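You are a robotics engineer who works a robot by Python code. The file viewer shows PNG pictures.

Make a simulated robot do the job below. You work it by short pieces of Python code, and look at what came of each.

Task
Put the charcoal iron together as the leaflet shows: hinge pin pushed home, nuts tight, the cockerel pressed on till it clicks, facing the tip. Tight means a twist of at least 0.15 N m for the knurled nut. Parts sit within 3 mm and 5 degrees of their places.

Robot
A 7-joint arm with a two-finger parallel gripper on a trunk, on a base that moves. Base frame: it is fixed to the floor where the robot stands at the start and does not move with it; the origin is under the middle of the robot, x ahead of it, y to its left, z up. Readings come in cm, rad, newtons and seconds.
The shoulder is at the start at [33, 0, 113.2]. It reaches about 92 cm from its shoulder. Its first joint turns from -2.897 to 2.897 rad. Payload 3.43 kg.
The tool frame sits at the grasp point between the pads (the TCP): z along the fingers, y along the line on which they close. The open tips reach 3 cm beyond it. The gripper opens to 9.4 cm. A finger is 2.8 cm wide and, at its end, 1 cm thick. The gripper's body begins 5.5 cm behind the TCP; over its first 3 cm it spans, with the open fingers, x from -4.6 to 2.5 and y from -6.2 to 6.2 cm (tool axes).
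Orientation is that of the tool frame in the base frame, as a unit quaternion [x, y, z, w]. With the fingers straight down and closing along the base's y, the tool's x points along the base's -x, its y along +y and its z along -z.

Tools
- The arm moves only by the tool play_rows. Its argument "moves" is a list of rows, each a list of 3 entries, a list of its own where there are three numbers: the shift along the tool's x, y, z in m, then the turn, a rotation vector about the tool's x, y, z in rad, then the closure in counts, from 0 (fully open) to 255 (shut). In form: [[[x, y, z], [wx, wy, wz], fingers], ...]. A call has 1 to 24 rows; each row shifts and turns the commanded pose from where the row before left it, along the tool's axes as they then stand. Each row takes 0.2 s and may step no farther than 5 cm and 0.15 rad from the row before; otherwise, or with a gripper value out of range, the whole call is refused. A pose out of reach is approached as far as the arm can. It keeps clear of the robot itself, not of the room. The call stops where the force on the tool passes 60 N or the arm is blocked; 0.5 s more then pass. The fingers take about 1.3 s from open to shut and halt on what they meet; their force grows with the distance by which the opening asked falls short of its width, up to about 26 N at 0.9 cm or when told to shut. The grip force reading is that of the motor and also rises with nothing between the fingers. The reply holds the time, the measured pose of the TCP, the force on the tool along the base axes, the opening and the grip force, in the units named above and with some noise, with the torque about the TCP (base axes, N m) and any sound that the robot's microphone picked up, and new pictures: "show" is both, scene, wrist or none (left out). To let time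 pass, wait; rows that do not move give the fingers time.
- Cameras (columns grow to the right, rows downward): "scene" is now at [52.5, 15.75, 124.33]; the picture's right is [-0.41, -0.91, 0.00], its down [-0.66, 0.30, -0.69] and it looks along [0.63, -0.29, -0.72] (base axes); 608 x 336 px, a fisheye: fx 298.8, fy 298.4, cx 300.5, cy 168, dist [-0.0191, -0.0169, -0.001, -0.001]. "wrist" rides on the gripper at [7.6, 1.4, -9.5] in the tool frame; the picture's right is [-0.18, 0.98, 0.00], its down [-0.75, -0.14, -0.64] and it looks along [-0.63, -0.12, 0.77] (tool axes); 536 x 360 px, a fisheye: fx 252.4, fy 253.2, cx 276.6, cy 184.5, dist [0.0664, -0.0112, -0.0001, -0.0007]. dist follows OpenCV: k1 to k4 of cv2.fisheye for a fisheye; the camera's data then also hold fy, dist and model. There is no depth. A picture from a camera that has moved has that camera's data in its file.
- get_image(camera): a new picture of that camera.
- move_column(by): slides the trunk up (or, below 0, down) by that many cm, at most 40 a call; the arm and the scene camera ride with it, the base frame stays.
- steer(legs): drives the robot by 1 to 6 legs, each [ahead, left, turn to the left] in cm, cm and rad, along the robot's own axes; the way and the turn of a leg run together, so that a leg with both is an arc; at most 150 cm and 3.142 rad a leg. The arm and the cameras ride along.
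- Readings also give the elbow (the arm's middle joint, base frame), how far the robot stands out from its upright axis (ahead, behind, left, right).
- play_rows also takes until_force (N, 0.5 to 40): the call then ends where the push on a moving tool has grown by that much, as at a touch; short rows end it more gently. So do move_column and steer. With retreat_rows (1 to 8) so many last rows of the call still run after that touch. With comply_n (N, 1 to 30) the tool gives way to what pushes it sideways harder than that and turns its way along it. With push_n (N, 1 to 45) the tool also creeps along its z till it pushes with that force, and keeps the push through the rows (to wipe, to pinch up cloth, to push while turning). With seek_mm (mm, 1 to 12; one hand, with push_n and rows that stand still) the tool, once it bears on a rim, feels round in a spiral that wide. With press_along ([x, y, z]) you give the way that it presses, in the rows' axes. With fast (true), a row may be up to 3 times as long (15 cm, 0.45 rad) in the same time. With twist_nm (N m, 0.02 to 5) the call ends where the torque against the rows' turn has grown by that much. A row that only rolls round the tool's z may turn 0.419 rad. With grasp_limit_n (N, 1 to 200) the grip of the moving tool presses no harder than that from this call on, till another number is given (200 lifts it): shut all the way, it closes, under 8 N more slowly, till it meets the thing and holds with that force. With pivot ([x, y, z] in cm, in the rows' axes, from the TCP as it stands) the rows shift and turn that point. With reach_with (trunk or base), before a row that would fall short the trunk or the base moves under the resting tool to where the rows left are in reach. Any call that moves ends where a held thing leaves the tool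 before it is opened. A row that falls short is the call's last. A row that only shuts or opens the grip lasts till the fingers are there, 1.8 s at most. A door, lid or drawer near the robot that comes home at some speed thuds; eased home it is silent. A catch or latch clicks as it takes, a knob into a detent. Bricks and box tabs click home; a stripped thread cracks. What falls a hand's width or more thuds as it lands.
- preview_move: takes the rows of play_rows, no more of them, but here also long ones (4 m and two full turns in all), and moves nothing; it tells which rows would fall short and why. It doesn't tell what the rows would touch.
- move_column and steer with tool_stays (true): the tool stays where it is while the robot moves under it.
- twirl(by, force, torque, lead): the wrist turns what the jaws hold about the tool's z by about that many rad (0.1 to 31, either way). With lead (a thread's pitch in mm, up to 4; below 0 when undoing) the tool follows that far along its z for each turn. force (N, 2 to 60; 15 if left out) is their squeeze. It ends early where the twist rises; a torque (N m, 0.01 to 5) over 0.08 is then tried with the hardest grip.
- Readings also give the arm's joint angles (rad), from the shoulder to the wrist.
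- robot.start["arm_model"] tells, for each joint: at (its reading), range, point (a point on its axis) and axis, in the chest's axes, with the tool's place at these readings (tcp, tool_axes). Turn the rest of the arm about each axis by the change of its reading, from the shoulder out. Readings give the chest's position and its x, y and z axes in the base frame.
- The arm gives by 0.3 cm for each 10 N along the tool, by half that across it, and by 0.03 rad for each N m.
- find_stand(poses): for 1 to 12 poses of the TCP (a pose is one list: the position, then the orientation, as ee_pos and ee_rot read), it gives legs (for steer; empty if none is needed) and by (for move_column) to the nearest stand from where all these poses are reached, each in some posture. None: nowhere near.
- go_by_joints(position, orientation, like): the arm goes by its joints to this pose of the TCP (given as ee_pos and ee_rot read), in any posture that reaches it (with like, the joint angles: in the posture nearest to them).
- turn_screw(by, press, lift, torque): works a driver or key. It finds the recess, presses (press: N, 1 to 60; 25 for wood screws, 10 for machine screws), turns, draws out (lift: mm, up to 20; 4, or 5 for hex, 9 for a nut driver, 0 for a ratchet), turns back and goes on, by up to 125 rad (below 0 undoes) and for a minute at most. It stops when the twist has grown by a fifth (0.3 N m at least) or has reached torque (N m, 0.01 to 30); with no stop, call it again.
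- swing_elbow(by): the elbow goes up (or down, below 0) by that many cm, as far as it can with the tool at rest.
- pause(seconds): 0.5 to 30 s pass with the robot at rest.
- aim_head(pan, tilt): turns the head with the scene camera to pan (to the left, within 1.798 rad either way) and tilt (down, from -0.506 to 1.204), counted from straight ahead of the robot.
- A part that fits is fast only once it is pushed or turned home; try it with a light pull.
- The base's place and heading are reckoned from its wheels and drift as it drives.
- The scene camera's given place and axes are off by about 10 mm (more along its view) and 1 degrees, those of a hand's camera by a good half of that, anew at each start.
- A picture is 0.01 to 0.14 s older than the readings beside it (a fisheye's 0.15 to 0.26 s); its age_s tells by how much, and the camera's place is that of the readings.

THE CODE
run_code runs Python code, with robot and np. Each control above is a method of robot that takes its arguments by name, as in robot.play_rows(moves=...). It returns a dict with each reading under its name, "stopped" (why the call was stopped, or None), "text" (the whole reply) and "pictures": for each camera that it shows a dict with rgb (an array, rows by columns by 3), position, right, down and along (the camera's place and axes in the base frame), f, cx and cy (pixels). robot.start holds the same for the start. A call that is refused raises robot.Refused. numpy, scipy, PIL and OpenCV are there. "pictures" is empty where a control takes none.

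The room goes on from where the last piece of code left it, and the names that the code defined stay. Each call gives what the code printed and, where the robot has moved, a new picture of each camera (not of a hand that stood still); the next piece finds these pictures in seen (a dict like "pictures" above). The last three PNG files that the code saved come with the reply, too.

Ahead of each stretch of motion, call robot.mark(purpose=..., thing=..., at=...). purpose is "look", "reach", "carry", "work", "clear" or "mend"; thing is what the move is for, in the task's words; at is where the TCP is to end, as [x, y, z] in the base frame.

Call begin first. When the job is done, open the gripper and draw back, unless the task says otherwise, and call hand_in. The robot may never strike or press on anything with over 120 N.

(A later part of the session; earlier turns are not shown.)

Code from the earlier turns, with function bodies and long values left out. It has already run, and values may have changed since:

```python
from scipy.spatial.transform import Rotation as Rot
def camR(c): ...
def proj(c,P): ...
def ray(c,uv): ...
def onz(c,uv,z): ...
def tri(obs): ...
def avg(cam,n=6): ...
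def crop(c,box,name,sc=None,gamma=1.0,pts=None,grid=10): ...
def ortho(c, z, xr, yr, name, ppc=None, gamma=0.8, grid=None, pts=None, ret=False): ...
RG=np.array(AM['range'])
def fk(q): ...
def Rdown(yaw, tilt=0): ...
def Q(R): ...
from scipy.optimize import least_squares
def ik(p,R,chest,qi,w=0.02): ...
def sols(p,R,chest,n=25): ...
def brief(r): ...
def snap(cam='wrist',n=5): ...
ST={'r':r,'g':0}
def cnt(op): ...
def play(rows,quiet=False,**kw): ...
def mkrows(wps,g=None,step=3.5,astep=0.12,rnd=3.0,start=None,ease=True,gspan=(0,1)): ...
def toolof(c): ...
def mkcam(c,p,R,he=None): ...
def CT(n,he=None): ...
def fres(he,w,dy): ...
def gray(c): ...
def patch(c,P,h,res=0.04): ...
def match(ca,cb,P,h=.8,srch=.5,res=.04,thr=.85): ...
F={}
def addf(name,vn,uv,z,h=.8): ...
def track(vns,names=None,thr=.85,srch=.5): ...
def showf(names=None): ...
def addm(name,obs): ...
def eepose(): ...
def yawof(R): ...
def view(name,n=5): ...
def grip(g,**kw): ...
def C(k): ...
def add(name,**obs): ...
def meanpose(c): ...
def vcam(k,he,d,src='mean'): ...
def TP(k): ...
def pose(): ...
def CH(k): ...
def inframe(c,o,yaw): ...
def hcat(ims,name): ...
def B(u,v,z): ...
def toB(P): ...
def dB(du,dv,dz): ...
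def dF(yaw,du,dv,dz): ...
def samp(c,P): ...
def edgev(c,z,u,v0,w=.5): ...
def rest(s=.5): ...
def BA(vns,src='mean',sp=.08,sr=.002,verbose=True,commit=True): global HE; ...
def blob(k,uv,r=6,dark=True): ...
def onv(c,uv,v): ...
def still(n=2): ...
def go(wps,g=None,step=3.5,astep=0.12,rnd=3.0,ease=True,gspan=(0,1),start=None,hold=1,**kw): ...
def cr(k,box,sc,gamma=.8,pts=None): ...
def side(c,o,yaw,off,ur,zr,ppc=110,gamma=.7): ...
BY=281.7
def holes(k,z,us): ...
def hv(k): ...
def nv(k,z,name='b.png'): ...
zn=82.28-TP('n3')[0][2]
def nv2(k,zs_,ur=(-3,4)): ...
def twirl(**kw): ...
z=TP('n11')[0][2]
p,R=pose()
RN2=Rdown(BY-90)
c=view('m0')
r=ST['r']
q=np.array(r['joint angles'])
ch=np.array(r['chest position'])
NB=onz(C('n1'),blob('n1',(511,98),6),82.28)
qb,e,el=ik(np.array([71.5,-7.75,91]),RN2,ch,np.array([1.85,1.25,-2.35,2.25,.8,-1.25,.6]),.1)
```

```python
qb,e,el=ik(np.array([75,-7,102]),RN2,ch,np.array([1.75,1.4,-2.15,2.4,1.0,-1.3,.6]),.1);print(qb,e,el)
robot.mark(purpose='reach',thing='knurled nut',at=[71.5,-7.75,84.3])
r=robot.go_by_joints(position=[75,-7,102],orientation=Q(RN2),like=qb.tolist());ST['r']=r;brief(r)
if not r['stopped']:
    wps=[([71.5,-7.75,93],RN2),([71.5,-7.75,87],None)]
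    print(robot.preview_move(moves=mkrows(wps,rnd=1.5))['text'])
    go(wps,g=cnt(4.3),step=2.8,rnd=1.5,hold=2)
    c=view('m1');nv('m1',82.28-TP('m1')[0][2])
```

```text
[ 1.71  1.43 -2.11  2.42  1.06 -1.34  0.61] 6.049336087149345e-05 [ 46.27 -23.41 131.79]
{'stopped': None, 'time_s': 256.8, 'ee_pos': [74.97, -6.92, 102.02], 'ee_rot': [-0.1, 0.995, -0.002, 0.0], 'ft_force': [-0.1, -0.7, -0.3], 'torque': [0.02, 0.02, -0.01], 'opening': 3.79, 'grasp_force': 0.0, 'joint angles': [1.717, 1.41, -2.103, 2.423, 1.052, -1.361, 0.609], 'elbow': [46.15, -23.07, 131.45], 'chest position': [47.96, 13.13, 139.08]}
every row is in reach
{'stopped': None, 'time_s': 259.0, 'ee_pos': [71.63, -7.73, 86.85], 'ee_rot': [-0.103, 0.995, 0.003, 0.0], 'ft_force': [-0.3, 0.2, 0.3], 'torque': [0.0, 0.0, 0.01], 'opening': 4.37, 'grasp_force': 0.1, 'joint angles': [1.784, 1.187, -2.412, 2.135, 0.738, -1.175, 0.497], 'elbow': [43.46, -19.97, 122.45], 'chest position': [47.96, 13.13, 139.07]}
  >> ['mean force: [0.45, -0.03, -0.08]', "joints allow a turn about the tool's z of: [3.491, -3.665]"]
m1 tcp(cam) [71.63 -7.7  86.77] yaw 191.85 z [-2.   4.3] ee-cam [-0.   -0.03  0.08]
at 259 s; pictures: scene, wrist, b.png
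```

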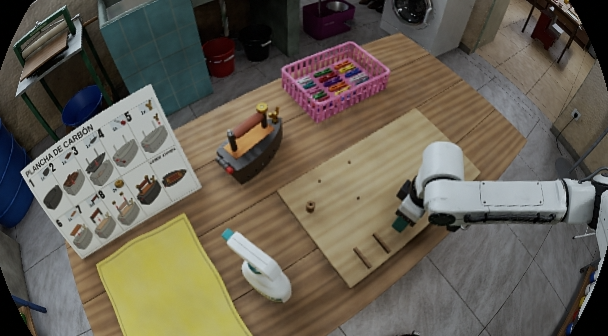

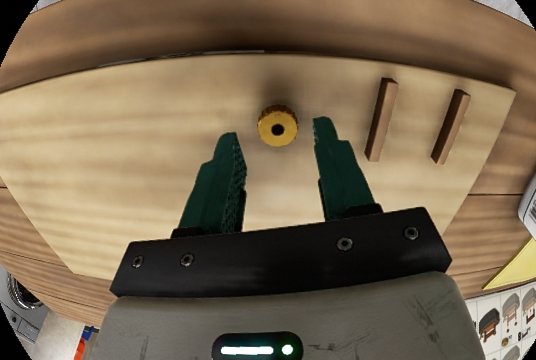

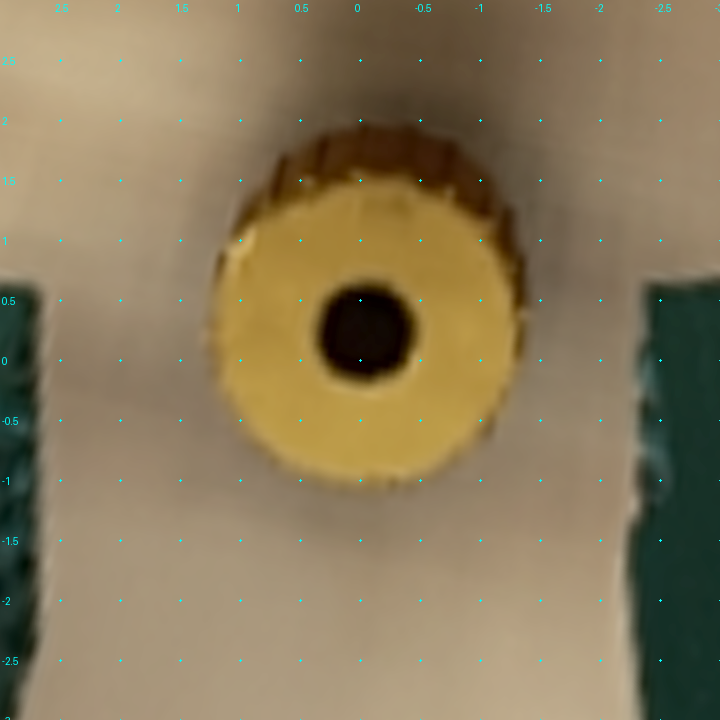

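```python
Y2=BY-90
p,R=pose();t=p+dF(Y2,.2,-.05,0)
go([([t[0],t[1],85.7],None),([t[0],t[1],84.27],None)],step=.8,rnd=.2,hold=2)
c=view('m2');zn=82.28-TP('m2')[0][2];print(zn);nv('m2',zn)
sf=onz(C('m0'),np.array([288.8,155.2]),95.9);sr=onz(C('m0'),np.array([395.7,140.2]),95.9);print(toB(sf),toB(sr))
```

```text
{'stopped': None, 'time_s': 260.5, 'ee_pos': [71.49, -7.8, 84.35], 'ee_rot': [-0.103, 0.995, 0.003, 0.0], 'ft_force': [0.1, 0.4, 0.7], 'torque': [-0.01, 0.01, -0.01], 'opening': 4.37, 'grasp_force': 0.2, 'joint angles': [1.782, 1.148, -2.442, 2.066, 0.709, -1.138, 0.482], 'elbow': [43.7, -19.5, 121.14], 'chest position': [47.95, 13.13, 139.07]}
  >> ['mean force: [0.07, -0.3, -0.44]', "joints allow a turn about the tool's z of: [3.491, -3.665]"]
m2 tcp(cam) [71.32 -7.78 84.31] yaw 191.96 z [0.4 4.9] ee-cam [ 0.17 -0.02  0.04]
-2.0519269664182502
[12.36  0.17 95.9 ] [ 2.26  0.11 95.9 ]
at 261 s; pictures: scene, wrist, b.png
```

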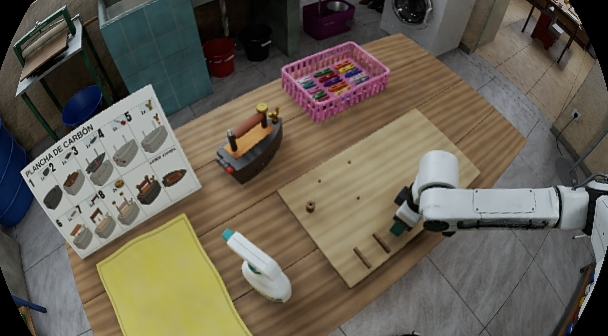

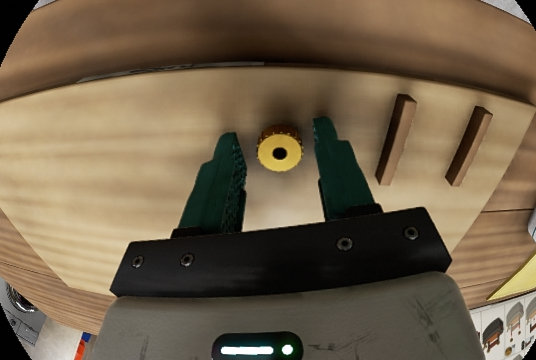

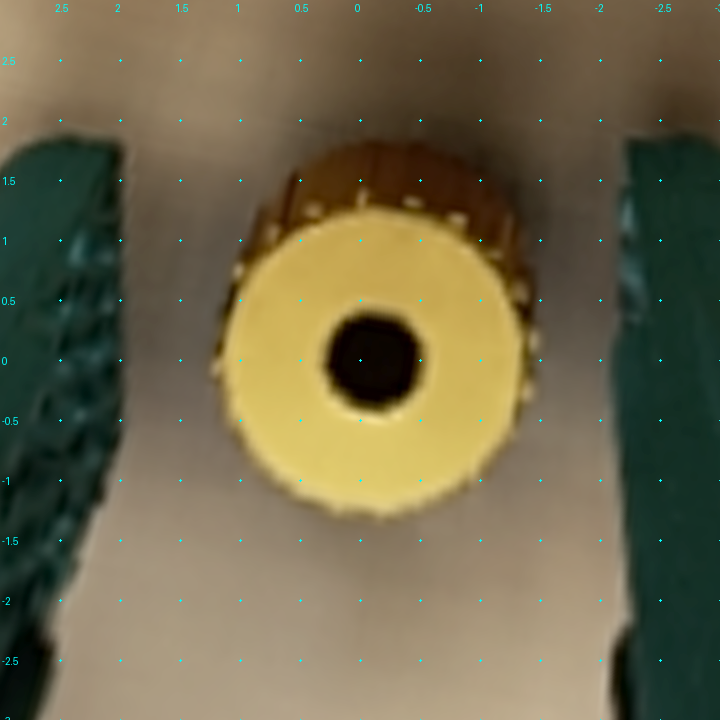

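```python
grip(255)
c=view('m3');zn=82.28-TP('m3')[0][2];print(zn)
robot.mark(purpose='carry',thing='knurled nut',at=B(2.27,.1,98.8).tolist())
p,R=pose()
go([(p+[0,0,5],None),(B(3.5,-7,102),RN2),(B(2.27,0,103),None),(B(2.27,0,102),None)],step=3.3,rnd=1.5,hold=2)
c=view('m4');print(toB(TP('m4')[0]),yawof(TP('m4')[1]))
z=TP('m4')[0][2];nv2('m4',(zn,95.9-z,94.75-z))
```

```text
{'stopped': None, 'time_s': 261.5, 'ee_pos': [71.51, -7.81, 84.32], 'ee_rot': [-0.103, 0.995, 0.003, 0.0], 'ft_force': [0.4, 0.3, 0.4], 'torque': [-0.02, 0.03, -0.01], 'opening': 2.42, 'grasp_force': 25.7, 'joint angles': [1.782, 1.148, -2.44, 2.065, 0.709, -1.138, 0.482], 'elbow': [43.95, -19.38, 121.3], 'chest position': [47.95, 13.14, 139.07]}
  >> ['mean force: [-0.05, 0.06, 0.0]', "joints allow a turn about the tool's z of: [3.491, -3.665]"]
m3 tcp(cam) [71.34 -7.79 84.28] yaw 191.96 z [-0.1  4.9] ee-cam [ 0.17 -0.02  0.04]
-2.0202819208084577
{'stopped': None, 'time_s': 265.8, 'ee_pos': [108.37, 16.11, 102.1], 'ee_rot': [-0.102, 0.995, -0.001, 0.002], 'ft_force': [0.0, -1.0, -0.5], 'torque': [-0.01, 0.0, 0.01], 'opening': 2.42, 'grasp_force': 25.7, 'joint angles': [0.571, 1.236, -1.613, 1.417, 1.243, -1.48, 0.668], 'elbow': [79.46, -2.36, 126.85], 'chest position': [48.04, 13.2, 138.92]}
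  >> ['mean force: [0.14, -0.27, -0.59]', "joints allow a turn about the tool's z of: [2.443, -3.665]"]
m4 tcp(cam) [108.27  16.1  102.08] yaw 191.78 z [ 4.3 -1.7] ee-cam [0.1  0.01 0.02]
[  2.36  -0.04 102.09] 191.74335608665197
at 266 s; pictures: scene, wrist, b.png
```

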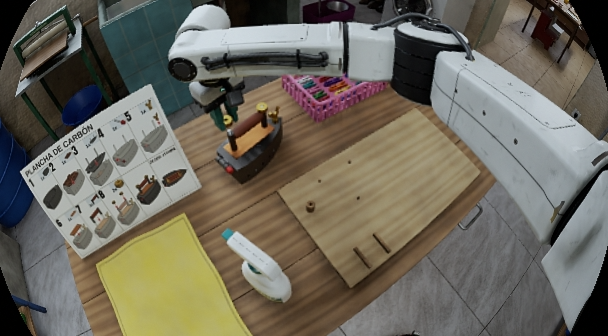

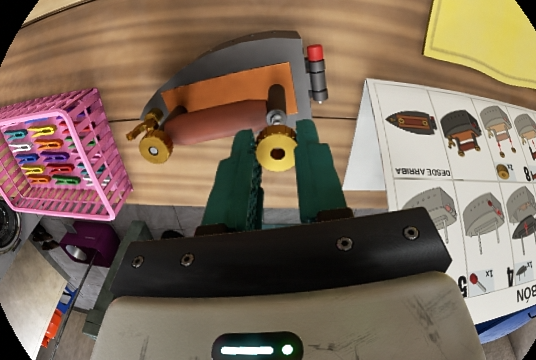

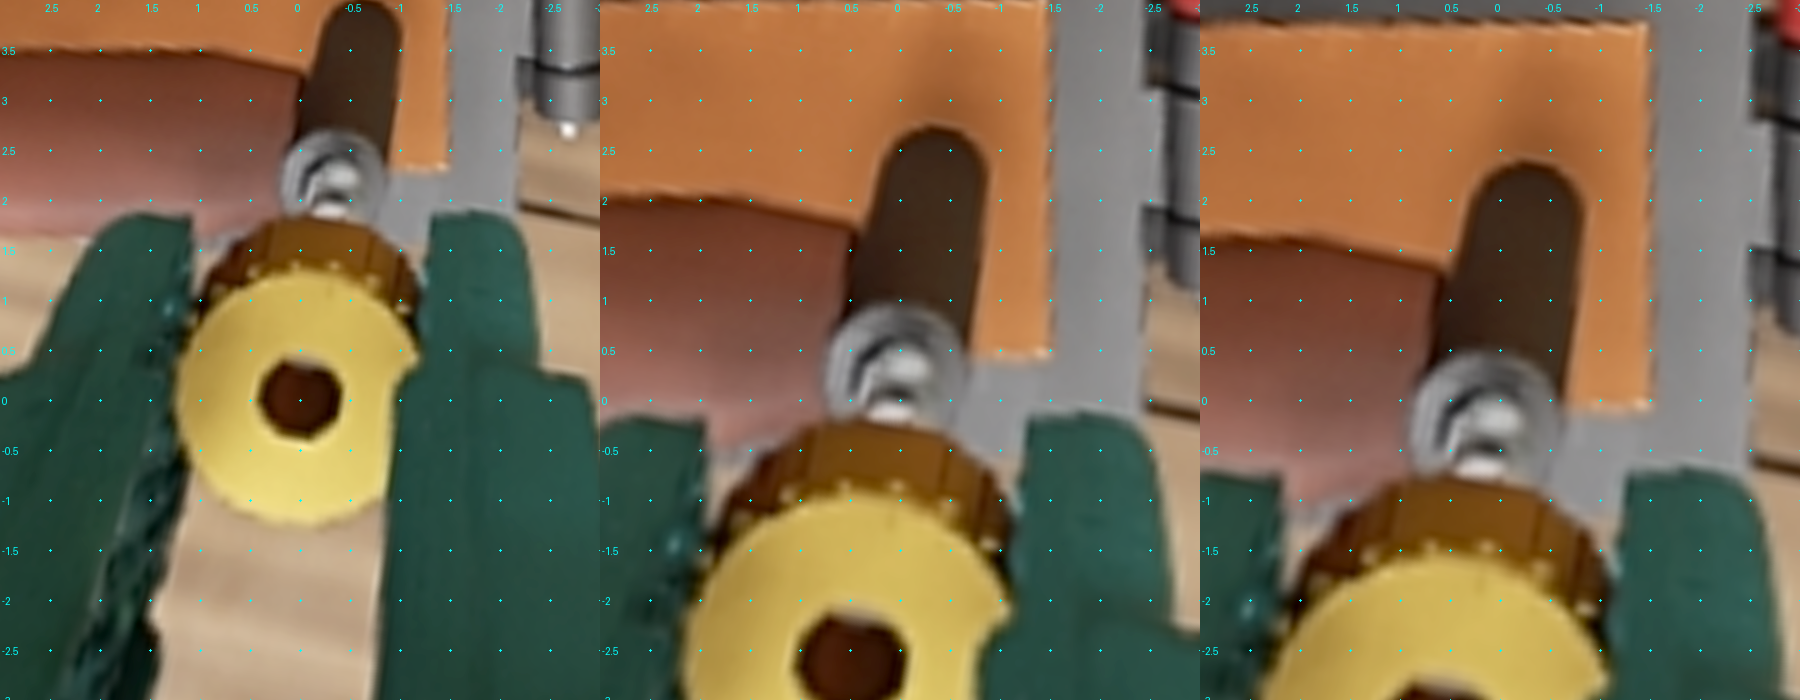

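```python
p,R=pose()
go([(p+dF(Y2,-.25,.1,-.9),None),(p+dF(Y2,-.25,.1,-2.3),None)],step=.6,rnd=.2,hold=2)
c=view('m5');print(toB(TP('m5')[0]),yawof(TP('m5')[1]))
z=TP('m5')[0][2];nv2('m5',(zn,94.8-z,88.87-z))
```

```text
{'stopped': None, 'time_s': 267.5, 'ee_pos': [108.68, 16.11, 99.74], 'ee_rot': [-0.102, 0.995, -0.001, 0.002], 'ft_force': [0.1, 0.4, -0.2], 'torque': [0.02, -0.03, 0.01], 'opening': 2.42, 'grasp_force': 26.2, 'joint angles': [0.552, 1.204, -1.623, 1.363, 1.218, -1.449, 0.642], 'elbow': [79.19, -1.58, 125.4], 'chest position': [48.04, 13.19, 138.92]}
  >> ['mean force: [0.2, -0.18, -0.85]', "joints allow a turn about the tool's z of: [2.793, -3.665]"]
m5 tcp(cam) [108.51  16.05  99.7 ] yaw 191.92 z [ 3.6 -1. ] ee-cam [0.17 0.06 0.04]
[ 2.44  0.22 99.72] 191.8123850413238
at 268 s; pictures: scene, wrist, b.png
```

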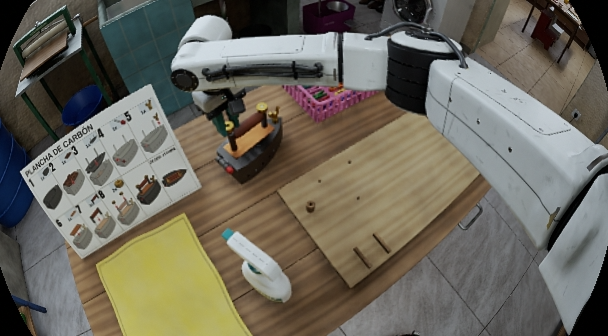

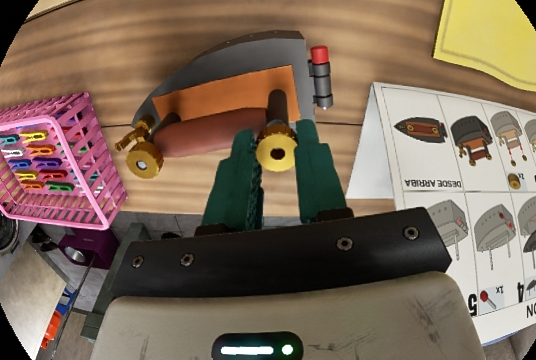

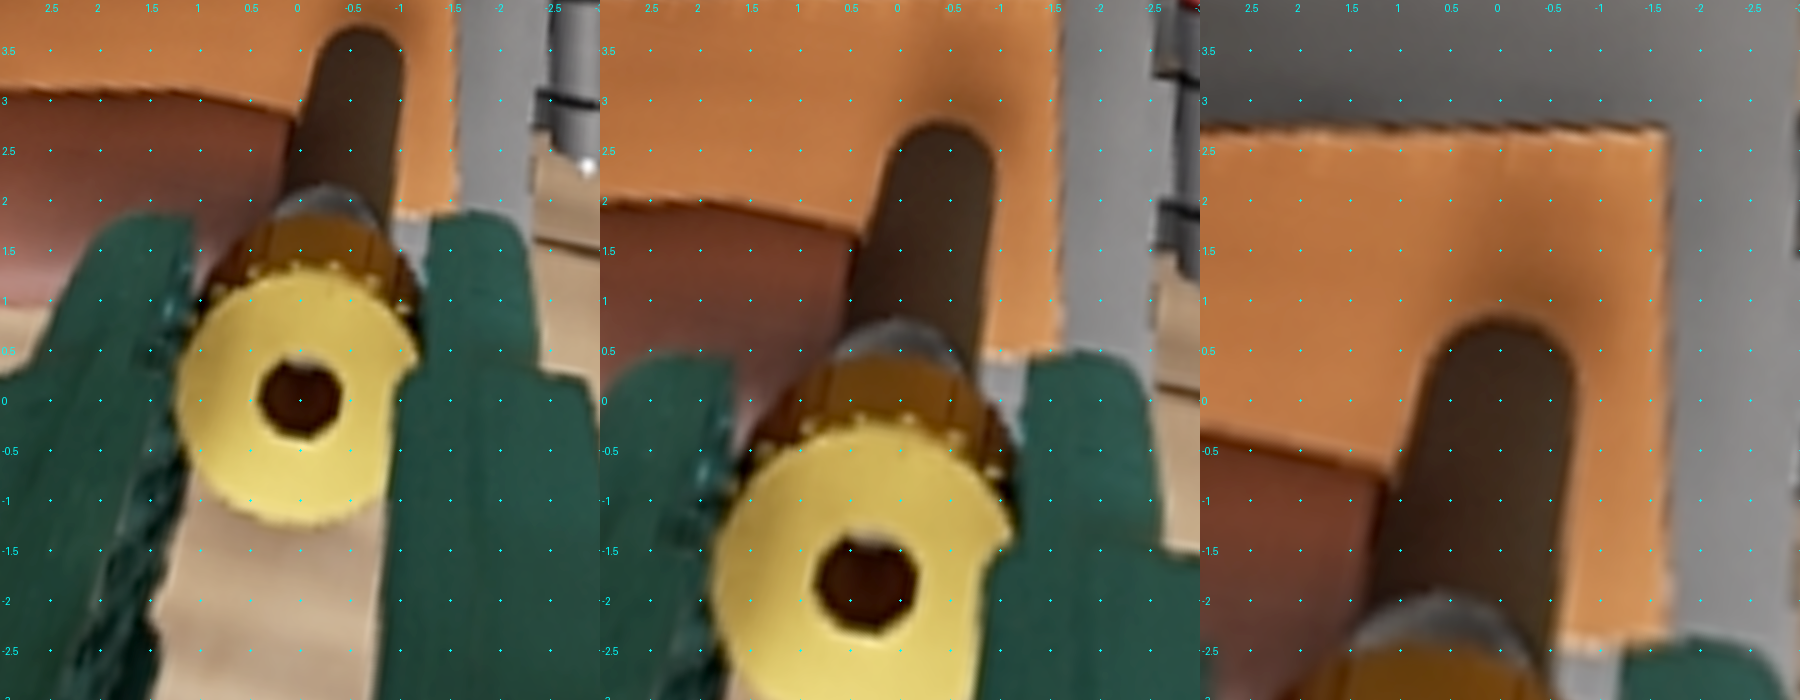

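```python
p,R=pose()
go([(p+[0,0,-1.4],None)],step=.11,rnd=.01,ease=False,until_force=4,hold=2)
rest()
c=view('m6');print(toB(TP('m6')[0]),yawof(TP('m6')[1]))
z=TP('m6')[0][2];nv2('m6',(zn,94.8-z,88.87-z))
```

```text
{'stopped': "stopped in row 11: the force on the tool changed by as much as was asked; the commanded pose now lies on the row's line, as far along as the tool got", 'time_s': 270.2, 'ee_pos': [108.55, 16.15, 98.76], 'ee_rot': [-0.102, 0.995, -0.001, 0.002], 'ft_force': [-0.4, 0.3, -1.1], 'torque': [-0.01, 0.03, 0.0], 'opening': 2.41, 'grasp_force': 26.2, 'joint angles': [0.545, 1.19, -1.628, 1.344, 1.208, -1.435, 0.634], 'elbow': [79.35, -1.1, 125.01], 'chest position': [48.05, 13.19, 138.91]}
  >> ["joints allow a turn about the tool's z of: [2.793, -3.665]", "stopped in row 11: the force on the tool changed by as much as was asked; the commanded pose now lies on the row's line, as far along as the tool got"]
rest [108.55, 16.15, 98.76] [-0.98, 0.01, -1.79] [-0.04, 0.02, 0.0]
m6 tcp(cam) [108.64  16.19  98.66] yaw 191.94 z [ 1.  -1.2] ee-cam [-0.09 -0.04  0.1 ]
[ 2.35  0.24 98.71] 191.82099332294993
at 271 s; pictures: scene, wrist, b.png
```

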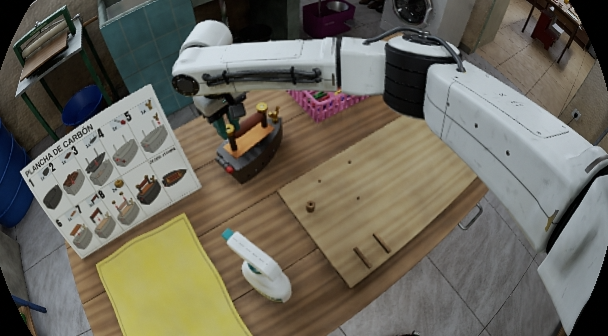

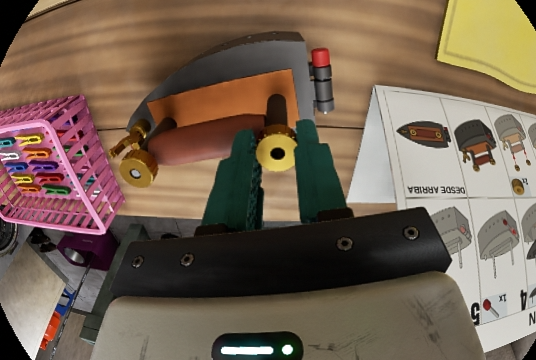

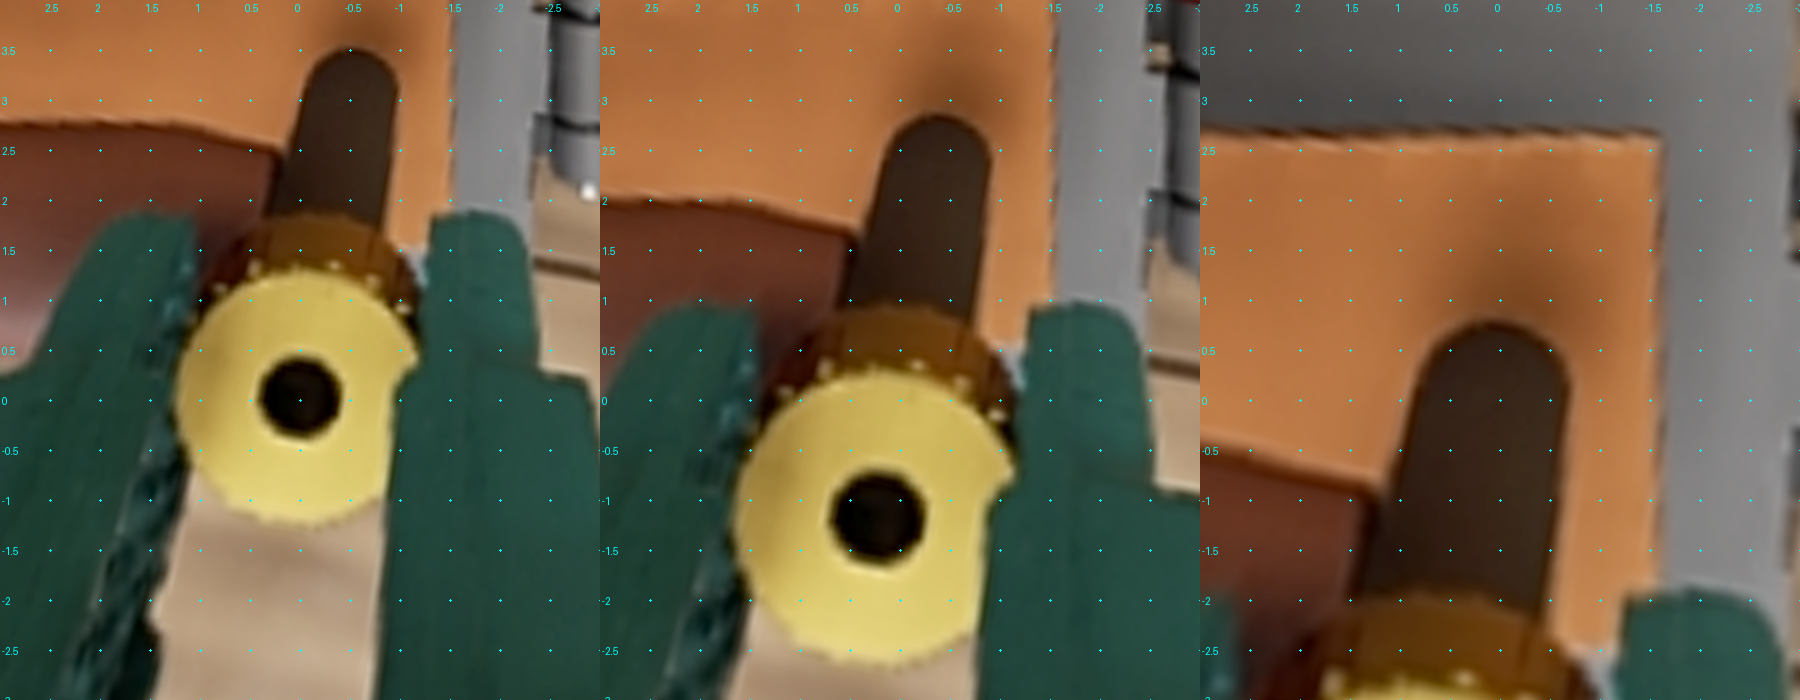

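```python
robot.mark(purpose='work',thing='knurled nut',at=B(2.35,.2,98.2).tolist())
r=twirl(by=15,lead=1.25,torque=0.25)
c=view('m7');print(toB(TP('m7')[0]),yawof(TP('m7')[1]))
z=TP('m7')[0][2];nv2('m7',(zn,96.2-z))
```

```text
{'stopped': None, 'time_s': 304.7, 'ee_pos': [108.6, 16.18, 98.41], 'ee_rot': [0.899, 0.439, -0.002, -0.004], 'ft_force': [0.0, -0.4, 0.7], 'torque': [-0.01, -0.02, -0.02], 'opening': 3.8, 'grasp_force': 0.1, 'joint angles': [-0.145, 0.735, -0.007, 1.101, 0.012, -1.841, 2.391], 'elbow': [74.88, 17.29, 114.24], 'chest position': [48.05, 13.19, 138.92]}
  >> ['mean force: [-0.57, -0.31, -0.92]', 'fingers rolled: 14.992', 'strokes: 6']
m7 tcp(cam) [108.65  16.07  98.42] yaw 52.24 z [-6.3  6.4] ee-cam [-0.05  0.11 -0.01]
[ 2.4   0.26 98.42] 52.1480472763673
at 305 s; pictures: scene, wrist, b.png
```

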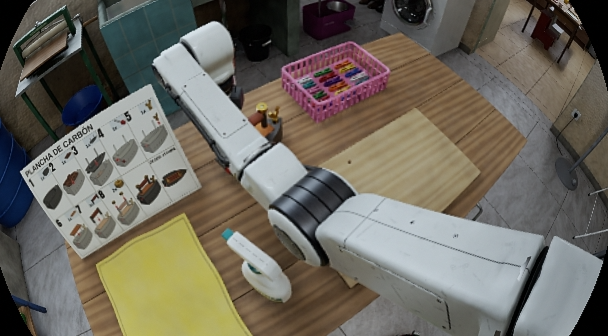

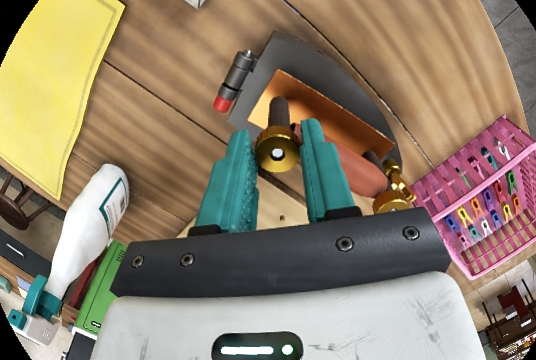

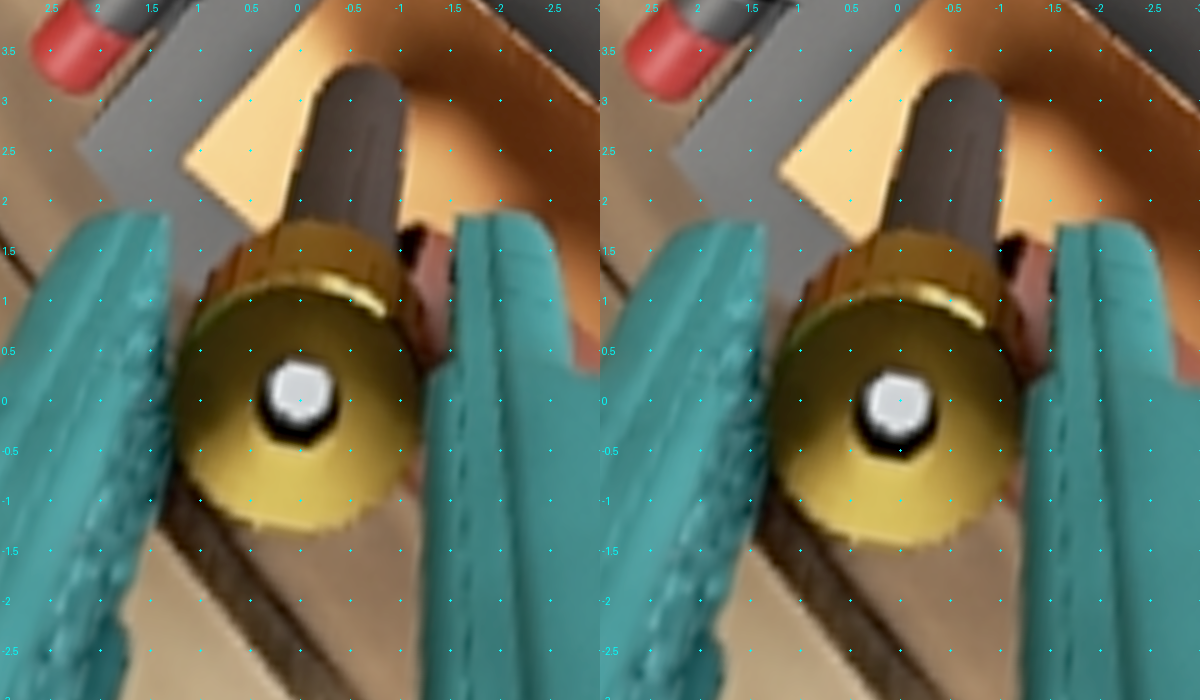

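```python
r=ST['r'];q=np.array(r['joint angles']);ch=np.array(r['chest position']);t0,R0,_=fk(q)
a,b=np.array([83,27.6,107.]),np.array([74,24.3,107.])
def dseg(p): s=np.clip((p-a)@(b-a)/((b-a)@(b-a)),0,1);return np.linalg.norm(p-a-s*(b-a))
print([onz(C('S8'),np.array(u),106.5) for u in [(216,215),(247,238),(272,258)]])
for j3 in (-.3,0,.2,.4,.6,.9,1.3):
    def f(x):
        t,Rr,_=fk(x);return np.r_[t-t0,30*Rot.from_matrix(Rr@R0.T).as_rotvec(),30*(x[2]-j3)]
    qi=q.copy();qi[2]=j3;qi[4]=-j3*.85;s=least_squares(f,qi);e=fk(s.x)[2][3]+ch;print(j3,e,dseg(e))
```

```text
[array([ 82.48,  27.53, 106.5 ]), array([ 77.75,  25.72, 106.5 ]), array([ 74.05,  24.55, 106.5 ])]
-0.3 [ 75.34  13.96 113.56] 12.322497076856937
0 [ 75.41  17.29 113.96] 9.980286161400855
0.2 [ 75.59  19.42 114.61] 9.17842340838205
0.4 [ 75.88  21.47 115.56] 9.179746401426097
0.6 [ 76.27  23.39 116.83] 9.967252970358238
0.9 [ 77.07  25.93 119.32] 12.327654905374542
1.3 [ 78.46  28.28 123.55] 16.691936039162172
at 305 s; pictures: none, as the robot has not moved
```

```python
r=robot.steer(legs=[[0,-9,0]],tool_stays=True);ST['r']=r;brief(r)
rest()
c=view('m8');print(toB(TP('m8')[0]),yawof(TP('m8')[1]))
z=TP('m8')[0][2];nv2('m8',(zn,96.3-z))
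```

```text
{'stopped': None, 'time_s': 307.0, 'ee_pos': [108.52, 16.31, 98.47], 'ee_rot': [0.898, 0.44, -0.001, -0.005], 'ft_force': [0.3, -0.7, 0.3], 'torque': [0.02, -0.01, -0.01], 'opening': 3.8, 'grasp_force': 0.1, 'joint angles': [-0.288, 0.771, -0.012, 1.035, 0.017, -1.81, 2.536], 'elbow': [75.51, 12.47, 114.79], 'chest position': [47.99, 4.21, 139.02]}
rest [108.51, 16.35, 98.46] [-0.1, 0.04, 0.19] [0.0, 0.02, 0.0]
m8 tcp(cam) [108.45  16.3   98.51] yaw 52.25 z [-7.3  7.4] ee-cam [ 0.06  0.05 -0.05]
[ 2.17  0.16 98.49] 52.22874031205788
at 308 s; pictures: scene, wrist, b.png
```

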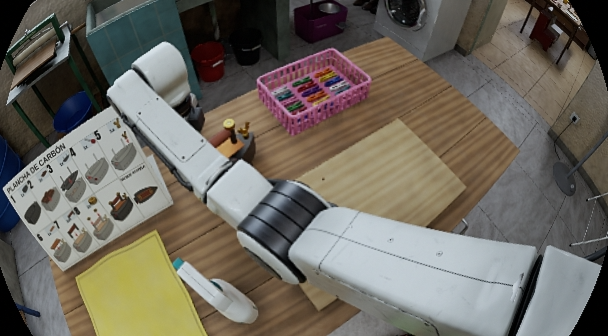

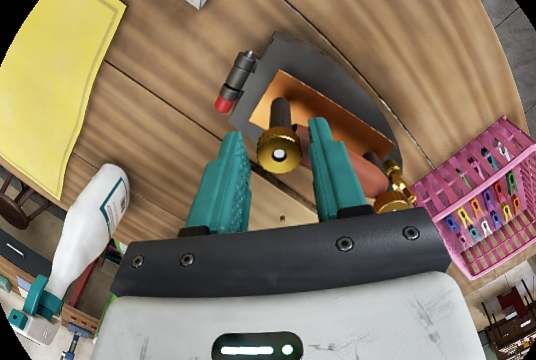

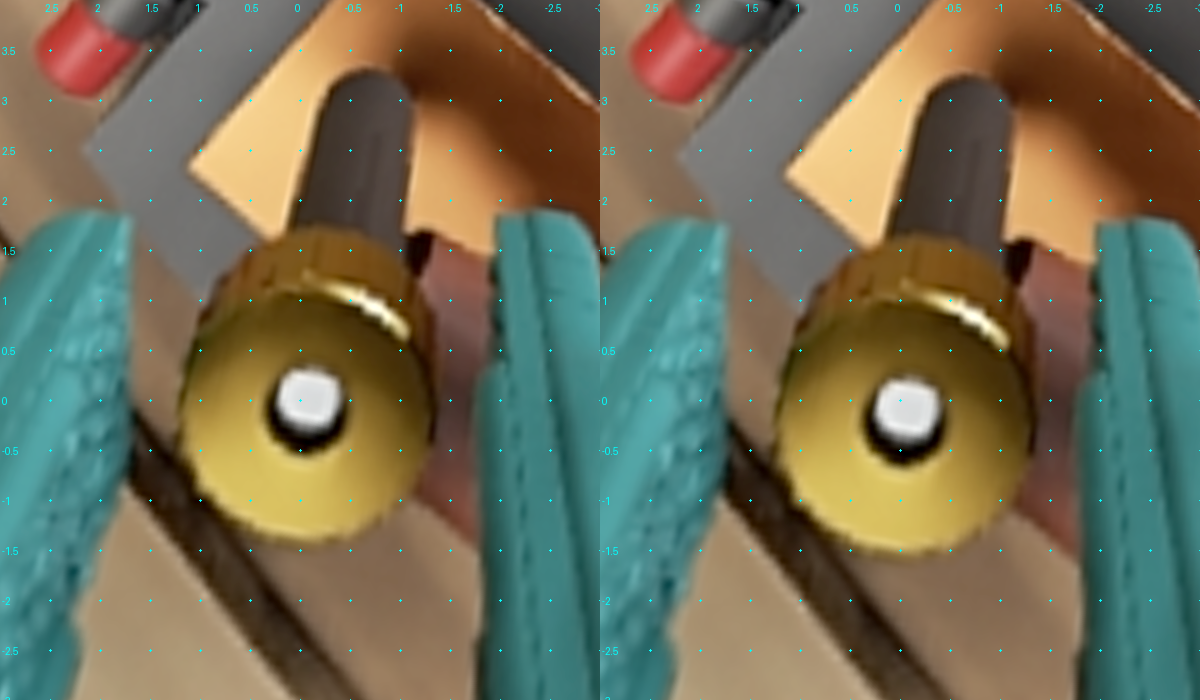

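```python
p,R=pose(); print(p,R)
c=robot.get_image(camera='wrist'); print(c['text'])
from PIL import Image
Image.fromarray(c['pictures']['wrist']['rgb']).resize((1072,720)).save('a.png')
c=robot.get_image(camera='scene')
Image.fromarray(c['pictures']['scene']['rgb']).resize((1216,672)).save('b.png')
```

```text
[108.48  16.33  98.49] [[ 0.61  0.79 -0.01]
 [ 0.79 -0.61  0.01]
 [ 0.   -0.01 -1.  ]]
taken
at 308 s; pictures: a.png, b.png
```

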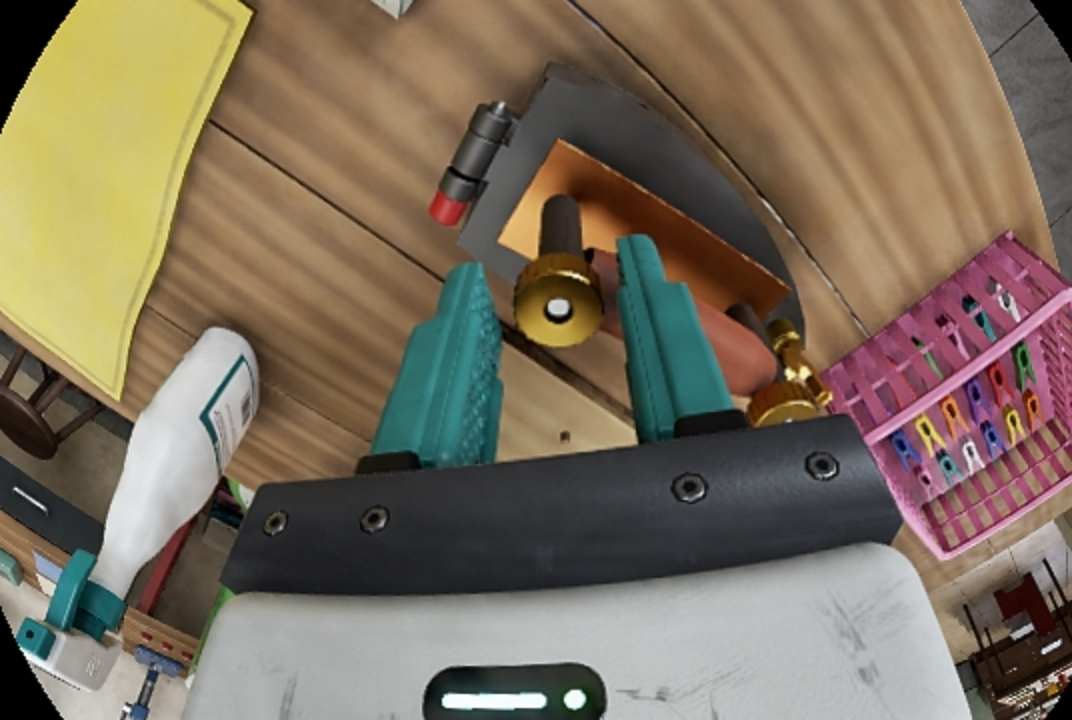

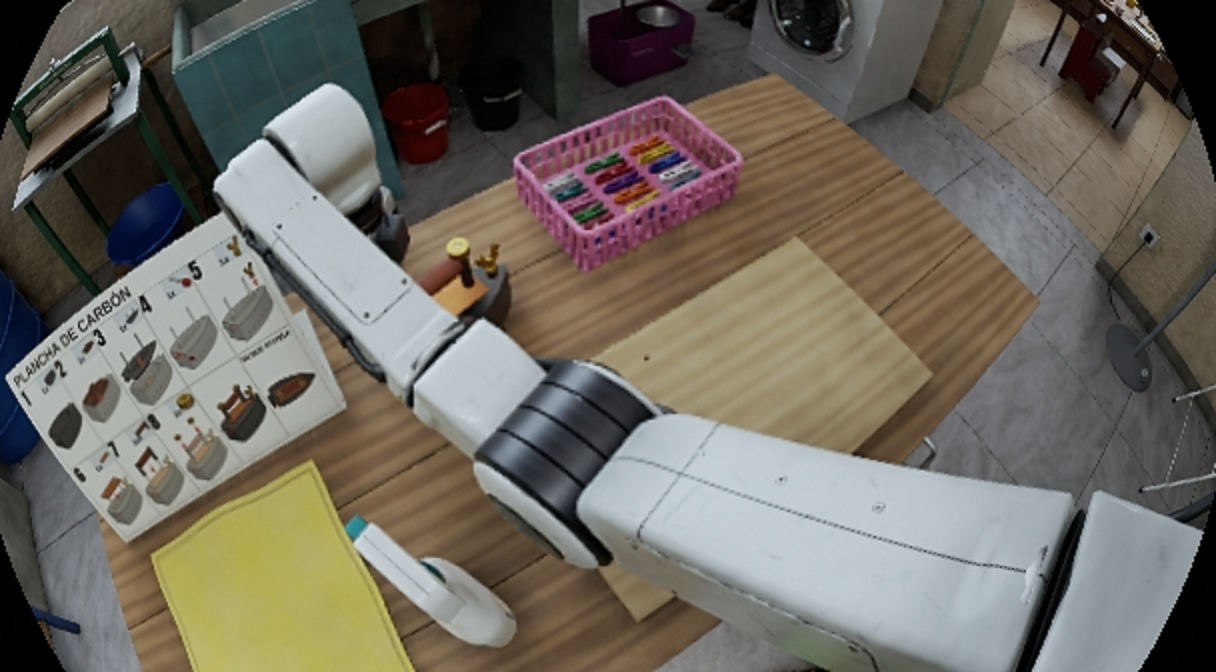

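```python
tg=pose()[0]+dF(52,-.11,-.06,-.05)
robot.mark(purpose='work',thing='knurled nut',at=[float(tg[0]),float(tg[1]),float(tg[2]-.2)])
r=go([(tg,None)],step=.2,rnd=.01,ease=False,hold=0)
r=twirl(by=15,lead=1.25,torque=0.25)
print(r['text'])
```

```text
{'stopped': None, 'time_s': 308.0, 'ee_pos': [108.5, 16.28, 98.34], 'ee_rot': [0.898, 0.44, -0.001, -0.005], 'ft_force': [0.1, -0.2, 0.6], 'torque': [0.0, -0.01, 0.0], 'opening': 3.8, 'grasp_force': 0.1, 'joint angles': [-0.286, 0.768, -0.01, 1.038, 0.016, -1.81, 2.534], 'elbow': [75.51, 12.46, 114.92], 'chest position': [48.07, 4.4, 138.94]}
  >> ["joints allow a turn about the tool's z of: [0.524, -6.109]"]
{'stopped': 'the twist at the wrist rose to the torque asked for', 'time_s': 346.2, 'ee_pos': [108.48, 16.23, 98.29], 'ee_rot': [0.092, 0.996, 0.002, -0.004], 'ft_force': [-0.8, 0.4, 0.1], 'torque': [-0.02, -0.02, -0.01], 'opening': 3.8, 'grasp_force': 0.1, 'joint angles': [-0.232, 0.761, -0.119, 1.054, 0.093, -1.817, 0.531], 'elbow': [75.53, 11.7, 115.13], 'chest position': [48.07, 4.4, 138.95]}
  >> ['mean force: [-0.51, -0.04, -1.11]', 'fingers rolled: 10.472', 'strokes: 6', 'stopped: the twist at the wrist rose to the torque asked for']
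time_s: 346.2
ee_pos: [108.48, 16.23, 98.29]
ee_rot: [0.092, 0.996, 0.002, -0.004]
ft_force: [-0.8, 0.4, 0.1]
mean force: [-0.51, -0.04, -1.11]
torque: [-0.02, -0.02, -0.01]
opening: 3.8
grasp_force: 0.1
joint angles: [-0.232, 0.761, -0.119, 1.054, 0.093, -1.817, 0.531]
elbow: [75.53, 11.7, 115.13]
trunk travel left (down, up): [-58.5, 2.5]
robot x, y, heading: [14.64, 4.26, 0.003]
stands out: [98.4, 45.0, 31.6, 31.6]
chest position: [48.07, 4.4, 138.95]
chest axes: [[1.0, 0.0045, -0.0002], [-0.0045, 1.0, -0.0001], [0.0002, 0.0001, 1.0]]
head pan, tilt: [-0.618, 0.998]
fingers rolled: 10.472
strokes: 6
stopped: the twist at the wrist rose to the torque asked for
at 346 s; pictures: scene, wrist
```

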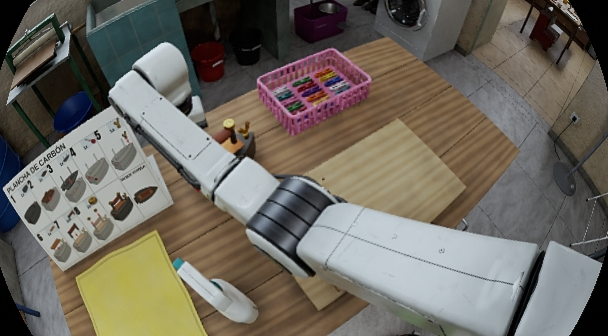

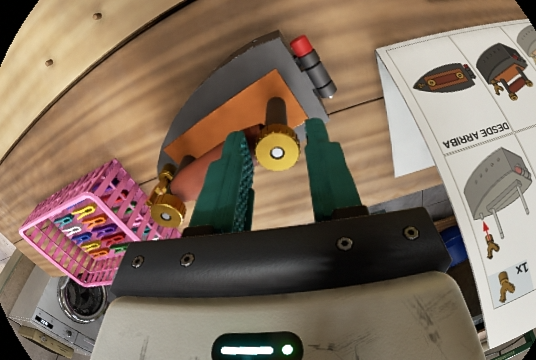

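```python
c=view('n2done')
crop(c,(120,10,380,250),'a.png',sc=4,gamma=.8)
p,R=pose(); print(p,R,yawof(R))
s=snap('scene'); crop(s,(150,60,330,200),'b.png',sc=5,gamma=.9)
```

```text
n2done tcp(cam) [108.51  16.14  98.25] yaw 169.50 z [-6.1  5.1] ee-cam [-0.03  0.09  0.04]
[108.5   16.18  98.27] [[-0.98  0.18 -0.01]
 [ 0.18  0.98  0.  ]
 [ 0.01  0.   -1.  ]] 169.47273168556697
at 346 s; pictures: a.png, b.png
```

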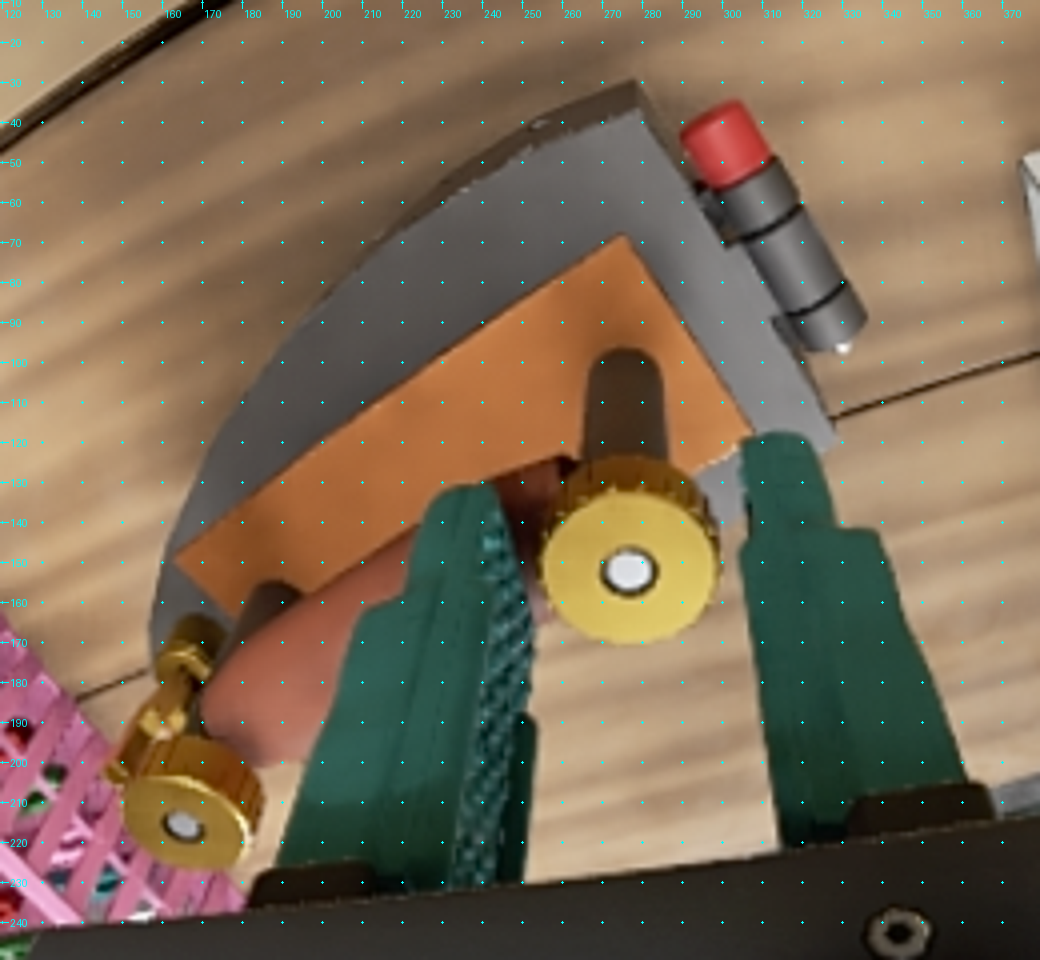

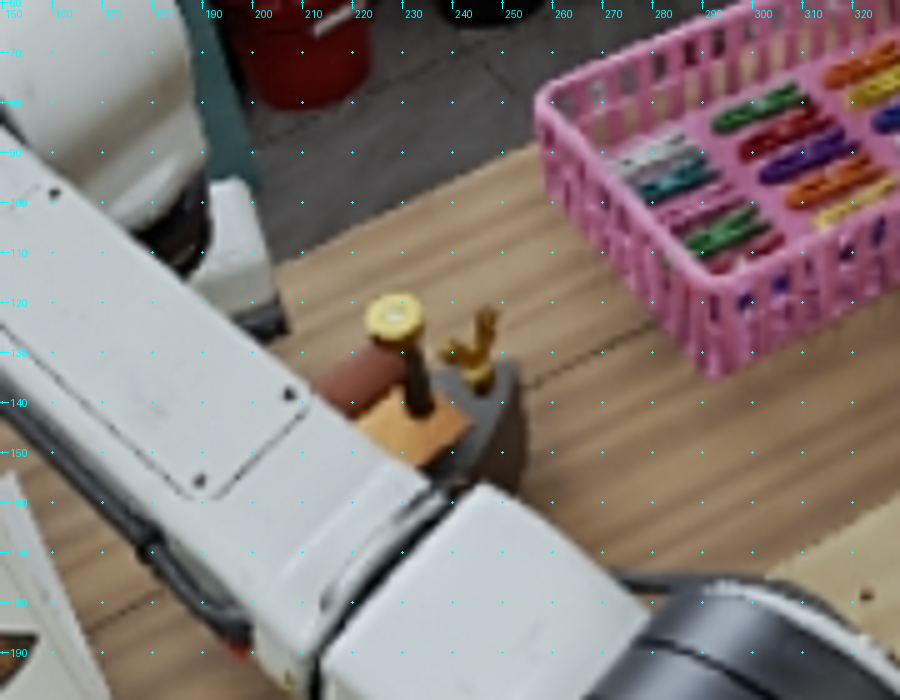

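```python
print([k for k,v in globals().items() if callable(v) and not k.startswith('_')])
print(RG)
q=np.array(ST['r']['joint angles']); ch=np.array(ST['r']['chest position'])
for t in [(108.5,16.2,103),(108.5,16.2,106),(108,5,108),(107,-5,108),(105,-10,108),(100,-15,108),(103,-15,106)]:
    qq,e,el=ik(np.array(t,float),R,ch,q); print(t,np.round(qq,2),round(e,2),el); q=qq
```

```text
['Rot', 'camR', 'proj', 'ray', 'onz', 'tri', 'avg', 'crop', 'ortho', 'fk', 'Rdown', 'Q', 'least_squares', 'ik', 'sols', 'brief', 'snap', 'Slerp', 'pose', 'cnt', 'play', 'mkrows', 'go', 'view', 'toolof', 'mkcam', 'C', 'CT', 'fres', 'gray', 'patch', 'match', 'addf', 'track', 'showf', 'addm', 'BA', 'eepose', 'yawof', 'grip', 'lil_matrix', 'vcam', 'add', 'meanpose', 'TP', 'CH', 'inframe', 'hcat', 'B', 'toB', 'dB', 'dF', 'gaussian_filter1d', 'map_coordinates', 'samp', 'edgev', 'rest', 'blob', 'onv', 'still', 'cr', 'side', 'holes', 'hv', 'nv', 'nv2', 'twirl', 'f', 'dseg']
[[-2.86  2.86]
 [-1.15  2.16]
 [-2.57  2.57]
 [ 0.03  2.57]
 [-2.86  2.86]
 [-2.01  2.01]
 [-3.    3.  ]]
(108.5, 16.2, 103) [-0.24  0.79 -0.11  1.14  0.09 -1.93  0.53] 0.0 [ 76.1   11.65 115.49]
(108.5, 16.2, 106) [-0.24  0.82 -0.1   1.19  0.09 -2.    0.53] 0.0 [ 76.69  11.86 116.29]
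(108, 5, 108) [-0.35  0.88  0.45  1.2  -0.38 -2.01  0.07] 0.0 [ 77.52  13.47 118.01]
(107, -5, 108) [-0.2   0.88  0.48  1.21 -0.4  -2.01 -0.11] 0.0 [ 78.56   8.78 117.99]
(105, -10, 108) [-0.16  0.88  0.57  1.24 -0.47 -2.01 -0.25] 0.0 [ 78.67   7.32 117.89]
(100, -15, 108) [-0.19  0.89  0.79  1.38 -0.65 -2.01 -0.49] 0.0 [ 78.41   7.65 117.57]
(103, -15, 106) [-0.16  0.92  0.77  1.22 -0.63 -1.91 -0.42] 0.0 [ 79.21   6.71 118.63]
at 346 s; pictures: none, as the robot has not moved
```

```python
for nm,px in (('rear',(276.5,152.3)),('front',(165.5,216))):
    try: P_=onz(c,px,96.0)
    except Exception as e: P_=onz(c,px[0],px[1],96.0)
    print(nm,P_,toB(P_))
rows=mkrows([((108.5,16.2,104.5),None),((106,-12,106),None)],g=0,step=3.0,rnd=2.0,gspan=(.25,1))
print(len(rows)); 
pp,RR_=pose()
for r_ in rows:
    pp=pp+RR_@np.array(r_[0])*100; print(pp,r_[2])
print(robot.preview_move(moves=rows)['text'])
```

```text
rear [108.27  16.23  96.  ] [ 2.23 -0.07 96.  ]
front [110.23   6.86  96.  ] [11.79 -0.04 96.  ]
14
[108.5   16.19  99.52] 152
[108.5   16.19 101.73] 152
[108.45  15.66 103.98] 152
[108.26  13.45 104.65] 145
[108.01  10.7  104.79] 130
[107.77   7.95 104.94] 116
[107.52   5.2  105.09] 101
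[107.28   2.45 105.23] 87
[107.04  -0.31 105.38] 72
[106.79  -3.06 105.52] 58
[106.55  -5.81 105.67] 43
[106.3   -8.56 105.82] 29
[106.11 -10.76 105.93] 14
[106. -12. 106.] 0
every row is in reach
at 346 s; pictures: scene, wrist
```

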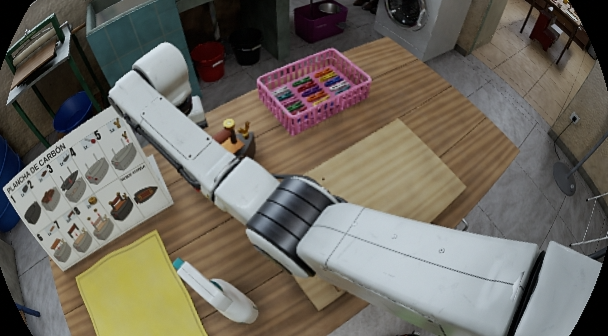

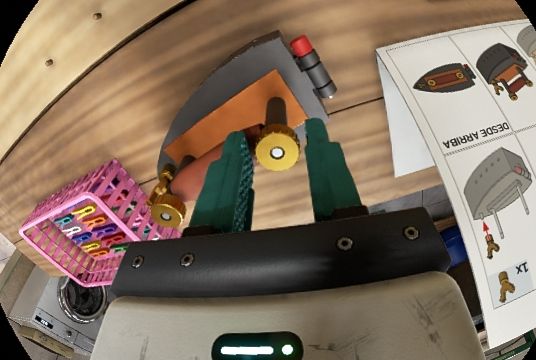

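```python
robot.mark(purpose='clear',thing='charcoal iron',at=[104,-13,106])
r=go([((108.5,16.2,104.5),None),((104,-13,106),None)],g=0,step=3.0,rnd=2.0,gspan=(.25,.9),hold=2)
c=view('final')
Image.fromarray(np.clip(c['rgb'],0,255).astype('uint8')).resize((1072,720),Image.LANCZOS).save('a.png')
s=snap('scene'); crop(s,(150,90,290,200),'b.png',sc=7,gamma=.8)
crop(s,(0,100,190,280),'c.png',sc=6,gamma=.9)
```

```text
{'stopped': None, 'time_s': 349.6, 'ee_pos': [103.74, -13.04, 105.72], 'ee_rot': [0.094, 0.996, 0.004, -0.004], 'ft_force': [0.6, 0.6, 0.0], 'torque': [0.03, 0.01, 0.01], 'opening': 9.37, 'grasp_force': 0.1, 'joint angles': [-0.066, 0.82, 0.485, 1.26, -0.375, -2.0, -0.244], 'elbow': [77.53, 4.58, 115.95], 'chest position': [48.07, 4.39, 138.91]}
  >> ['mean force: [-0.05, -0.45, -0.03]', "joints allow a turn about the tool's z of: [3.491, -2.793]"]
final tcp(cam) [103.7  -13.03 105.72] yaw 169.38 z [-4.3  9.7] ee-cam [ 0.04 -0.01 -0.  ]
at 350 s; pictures: scene, wrist, a.png, b.png, c.png
```

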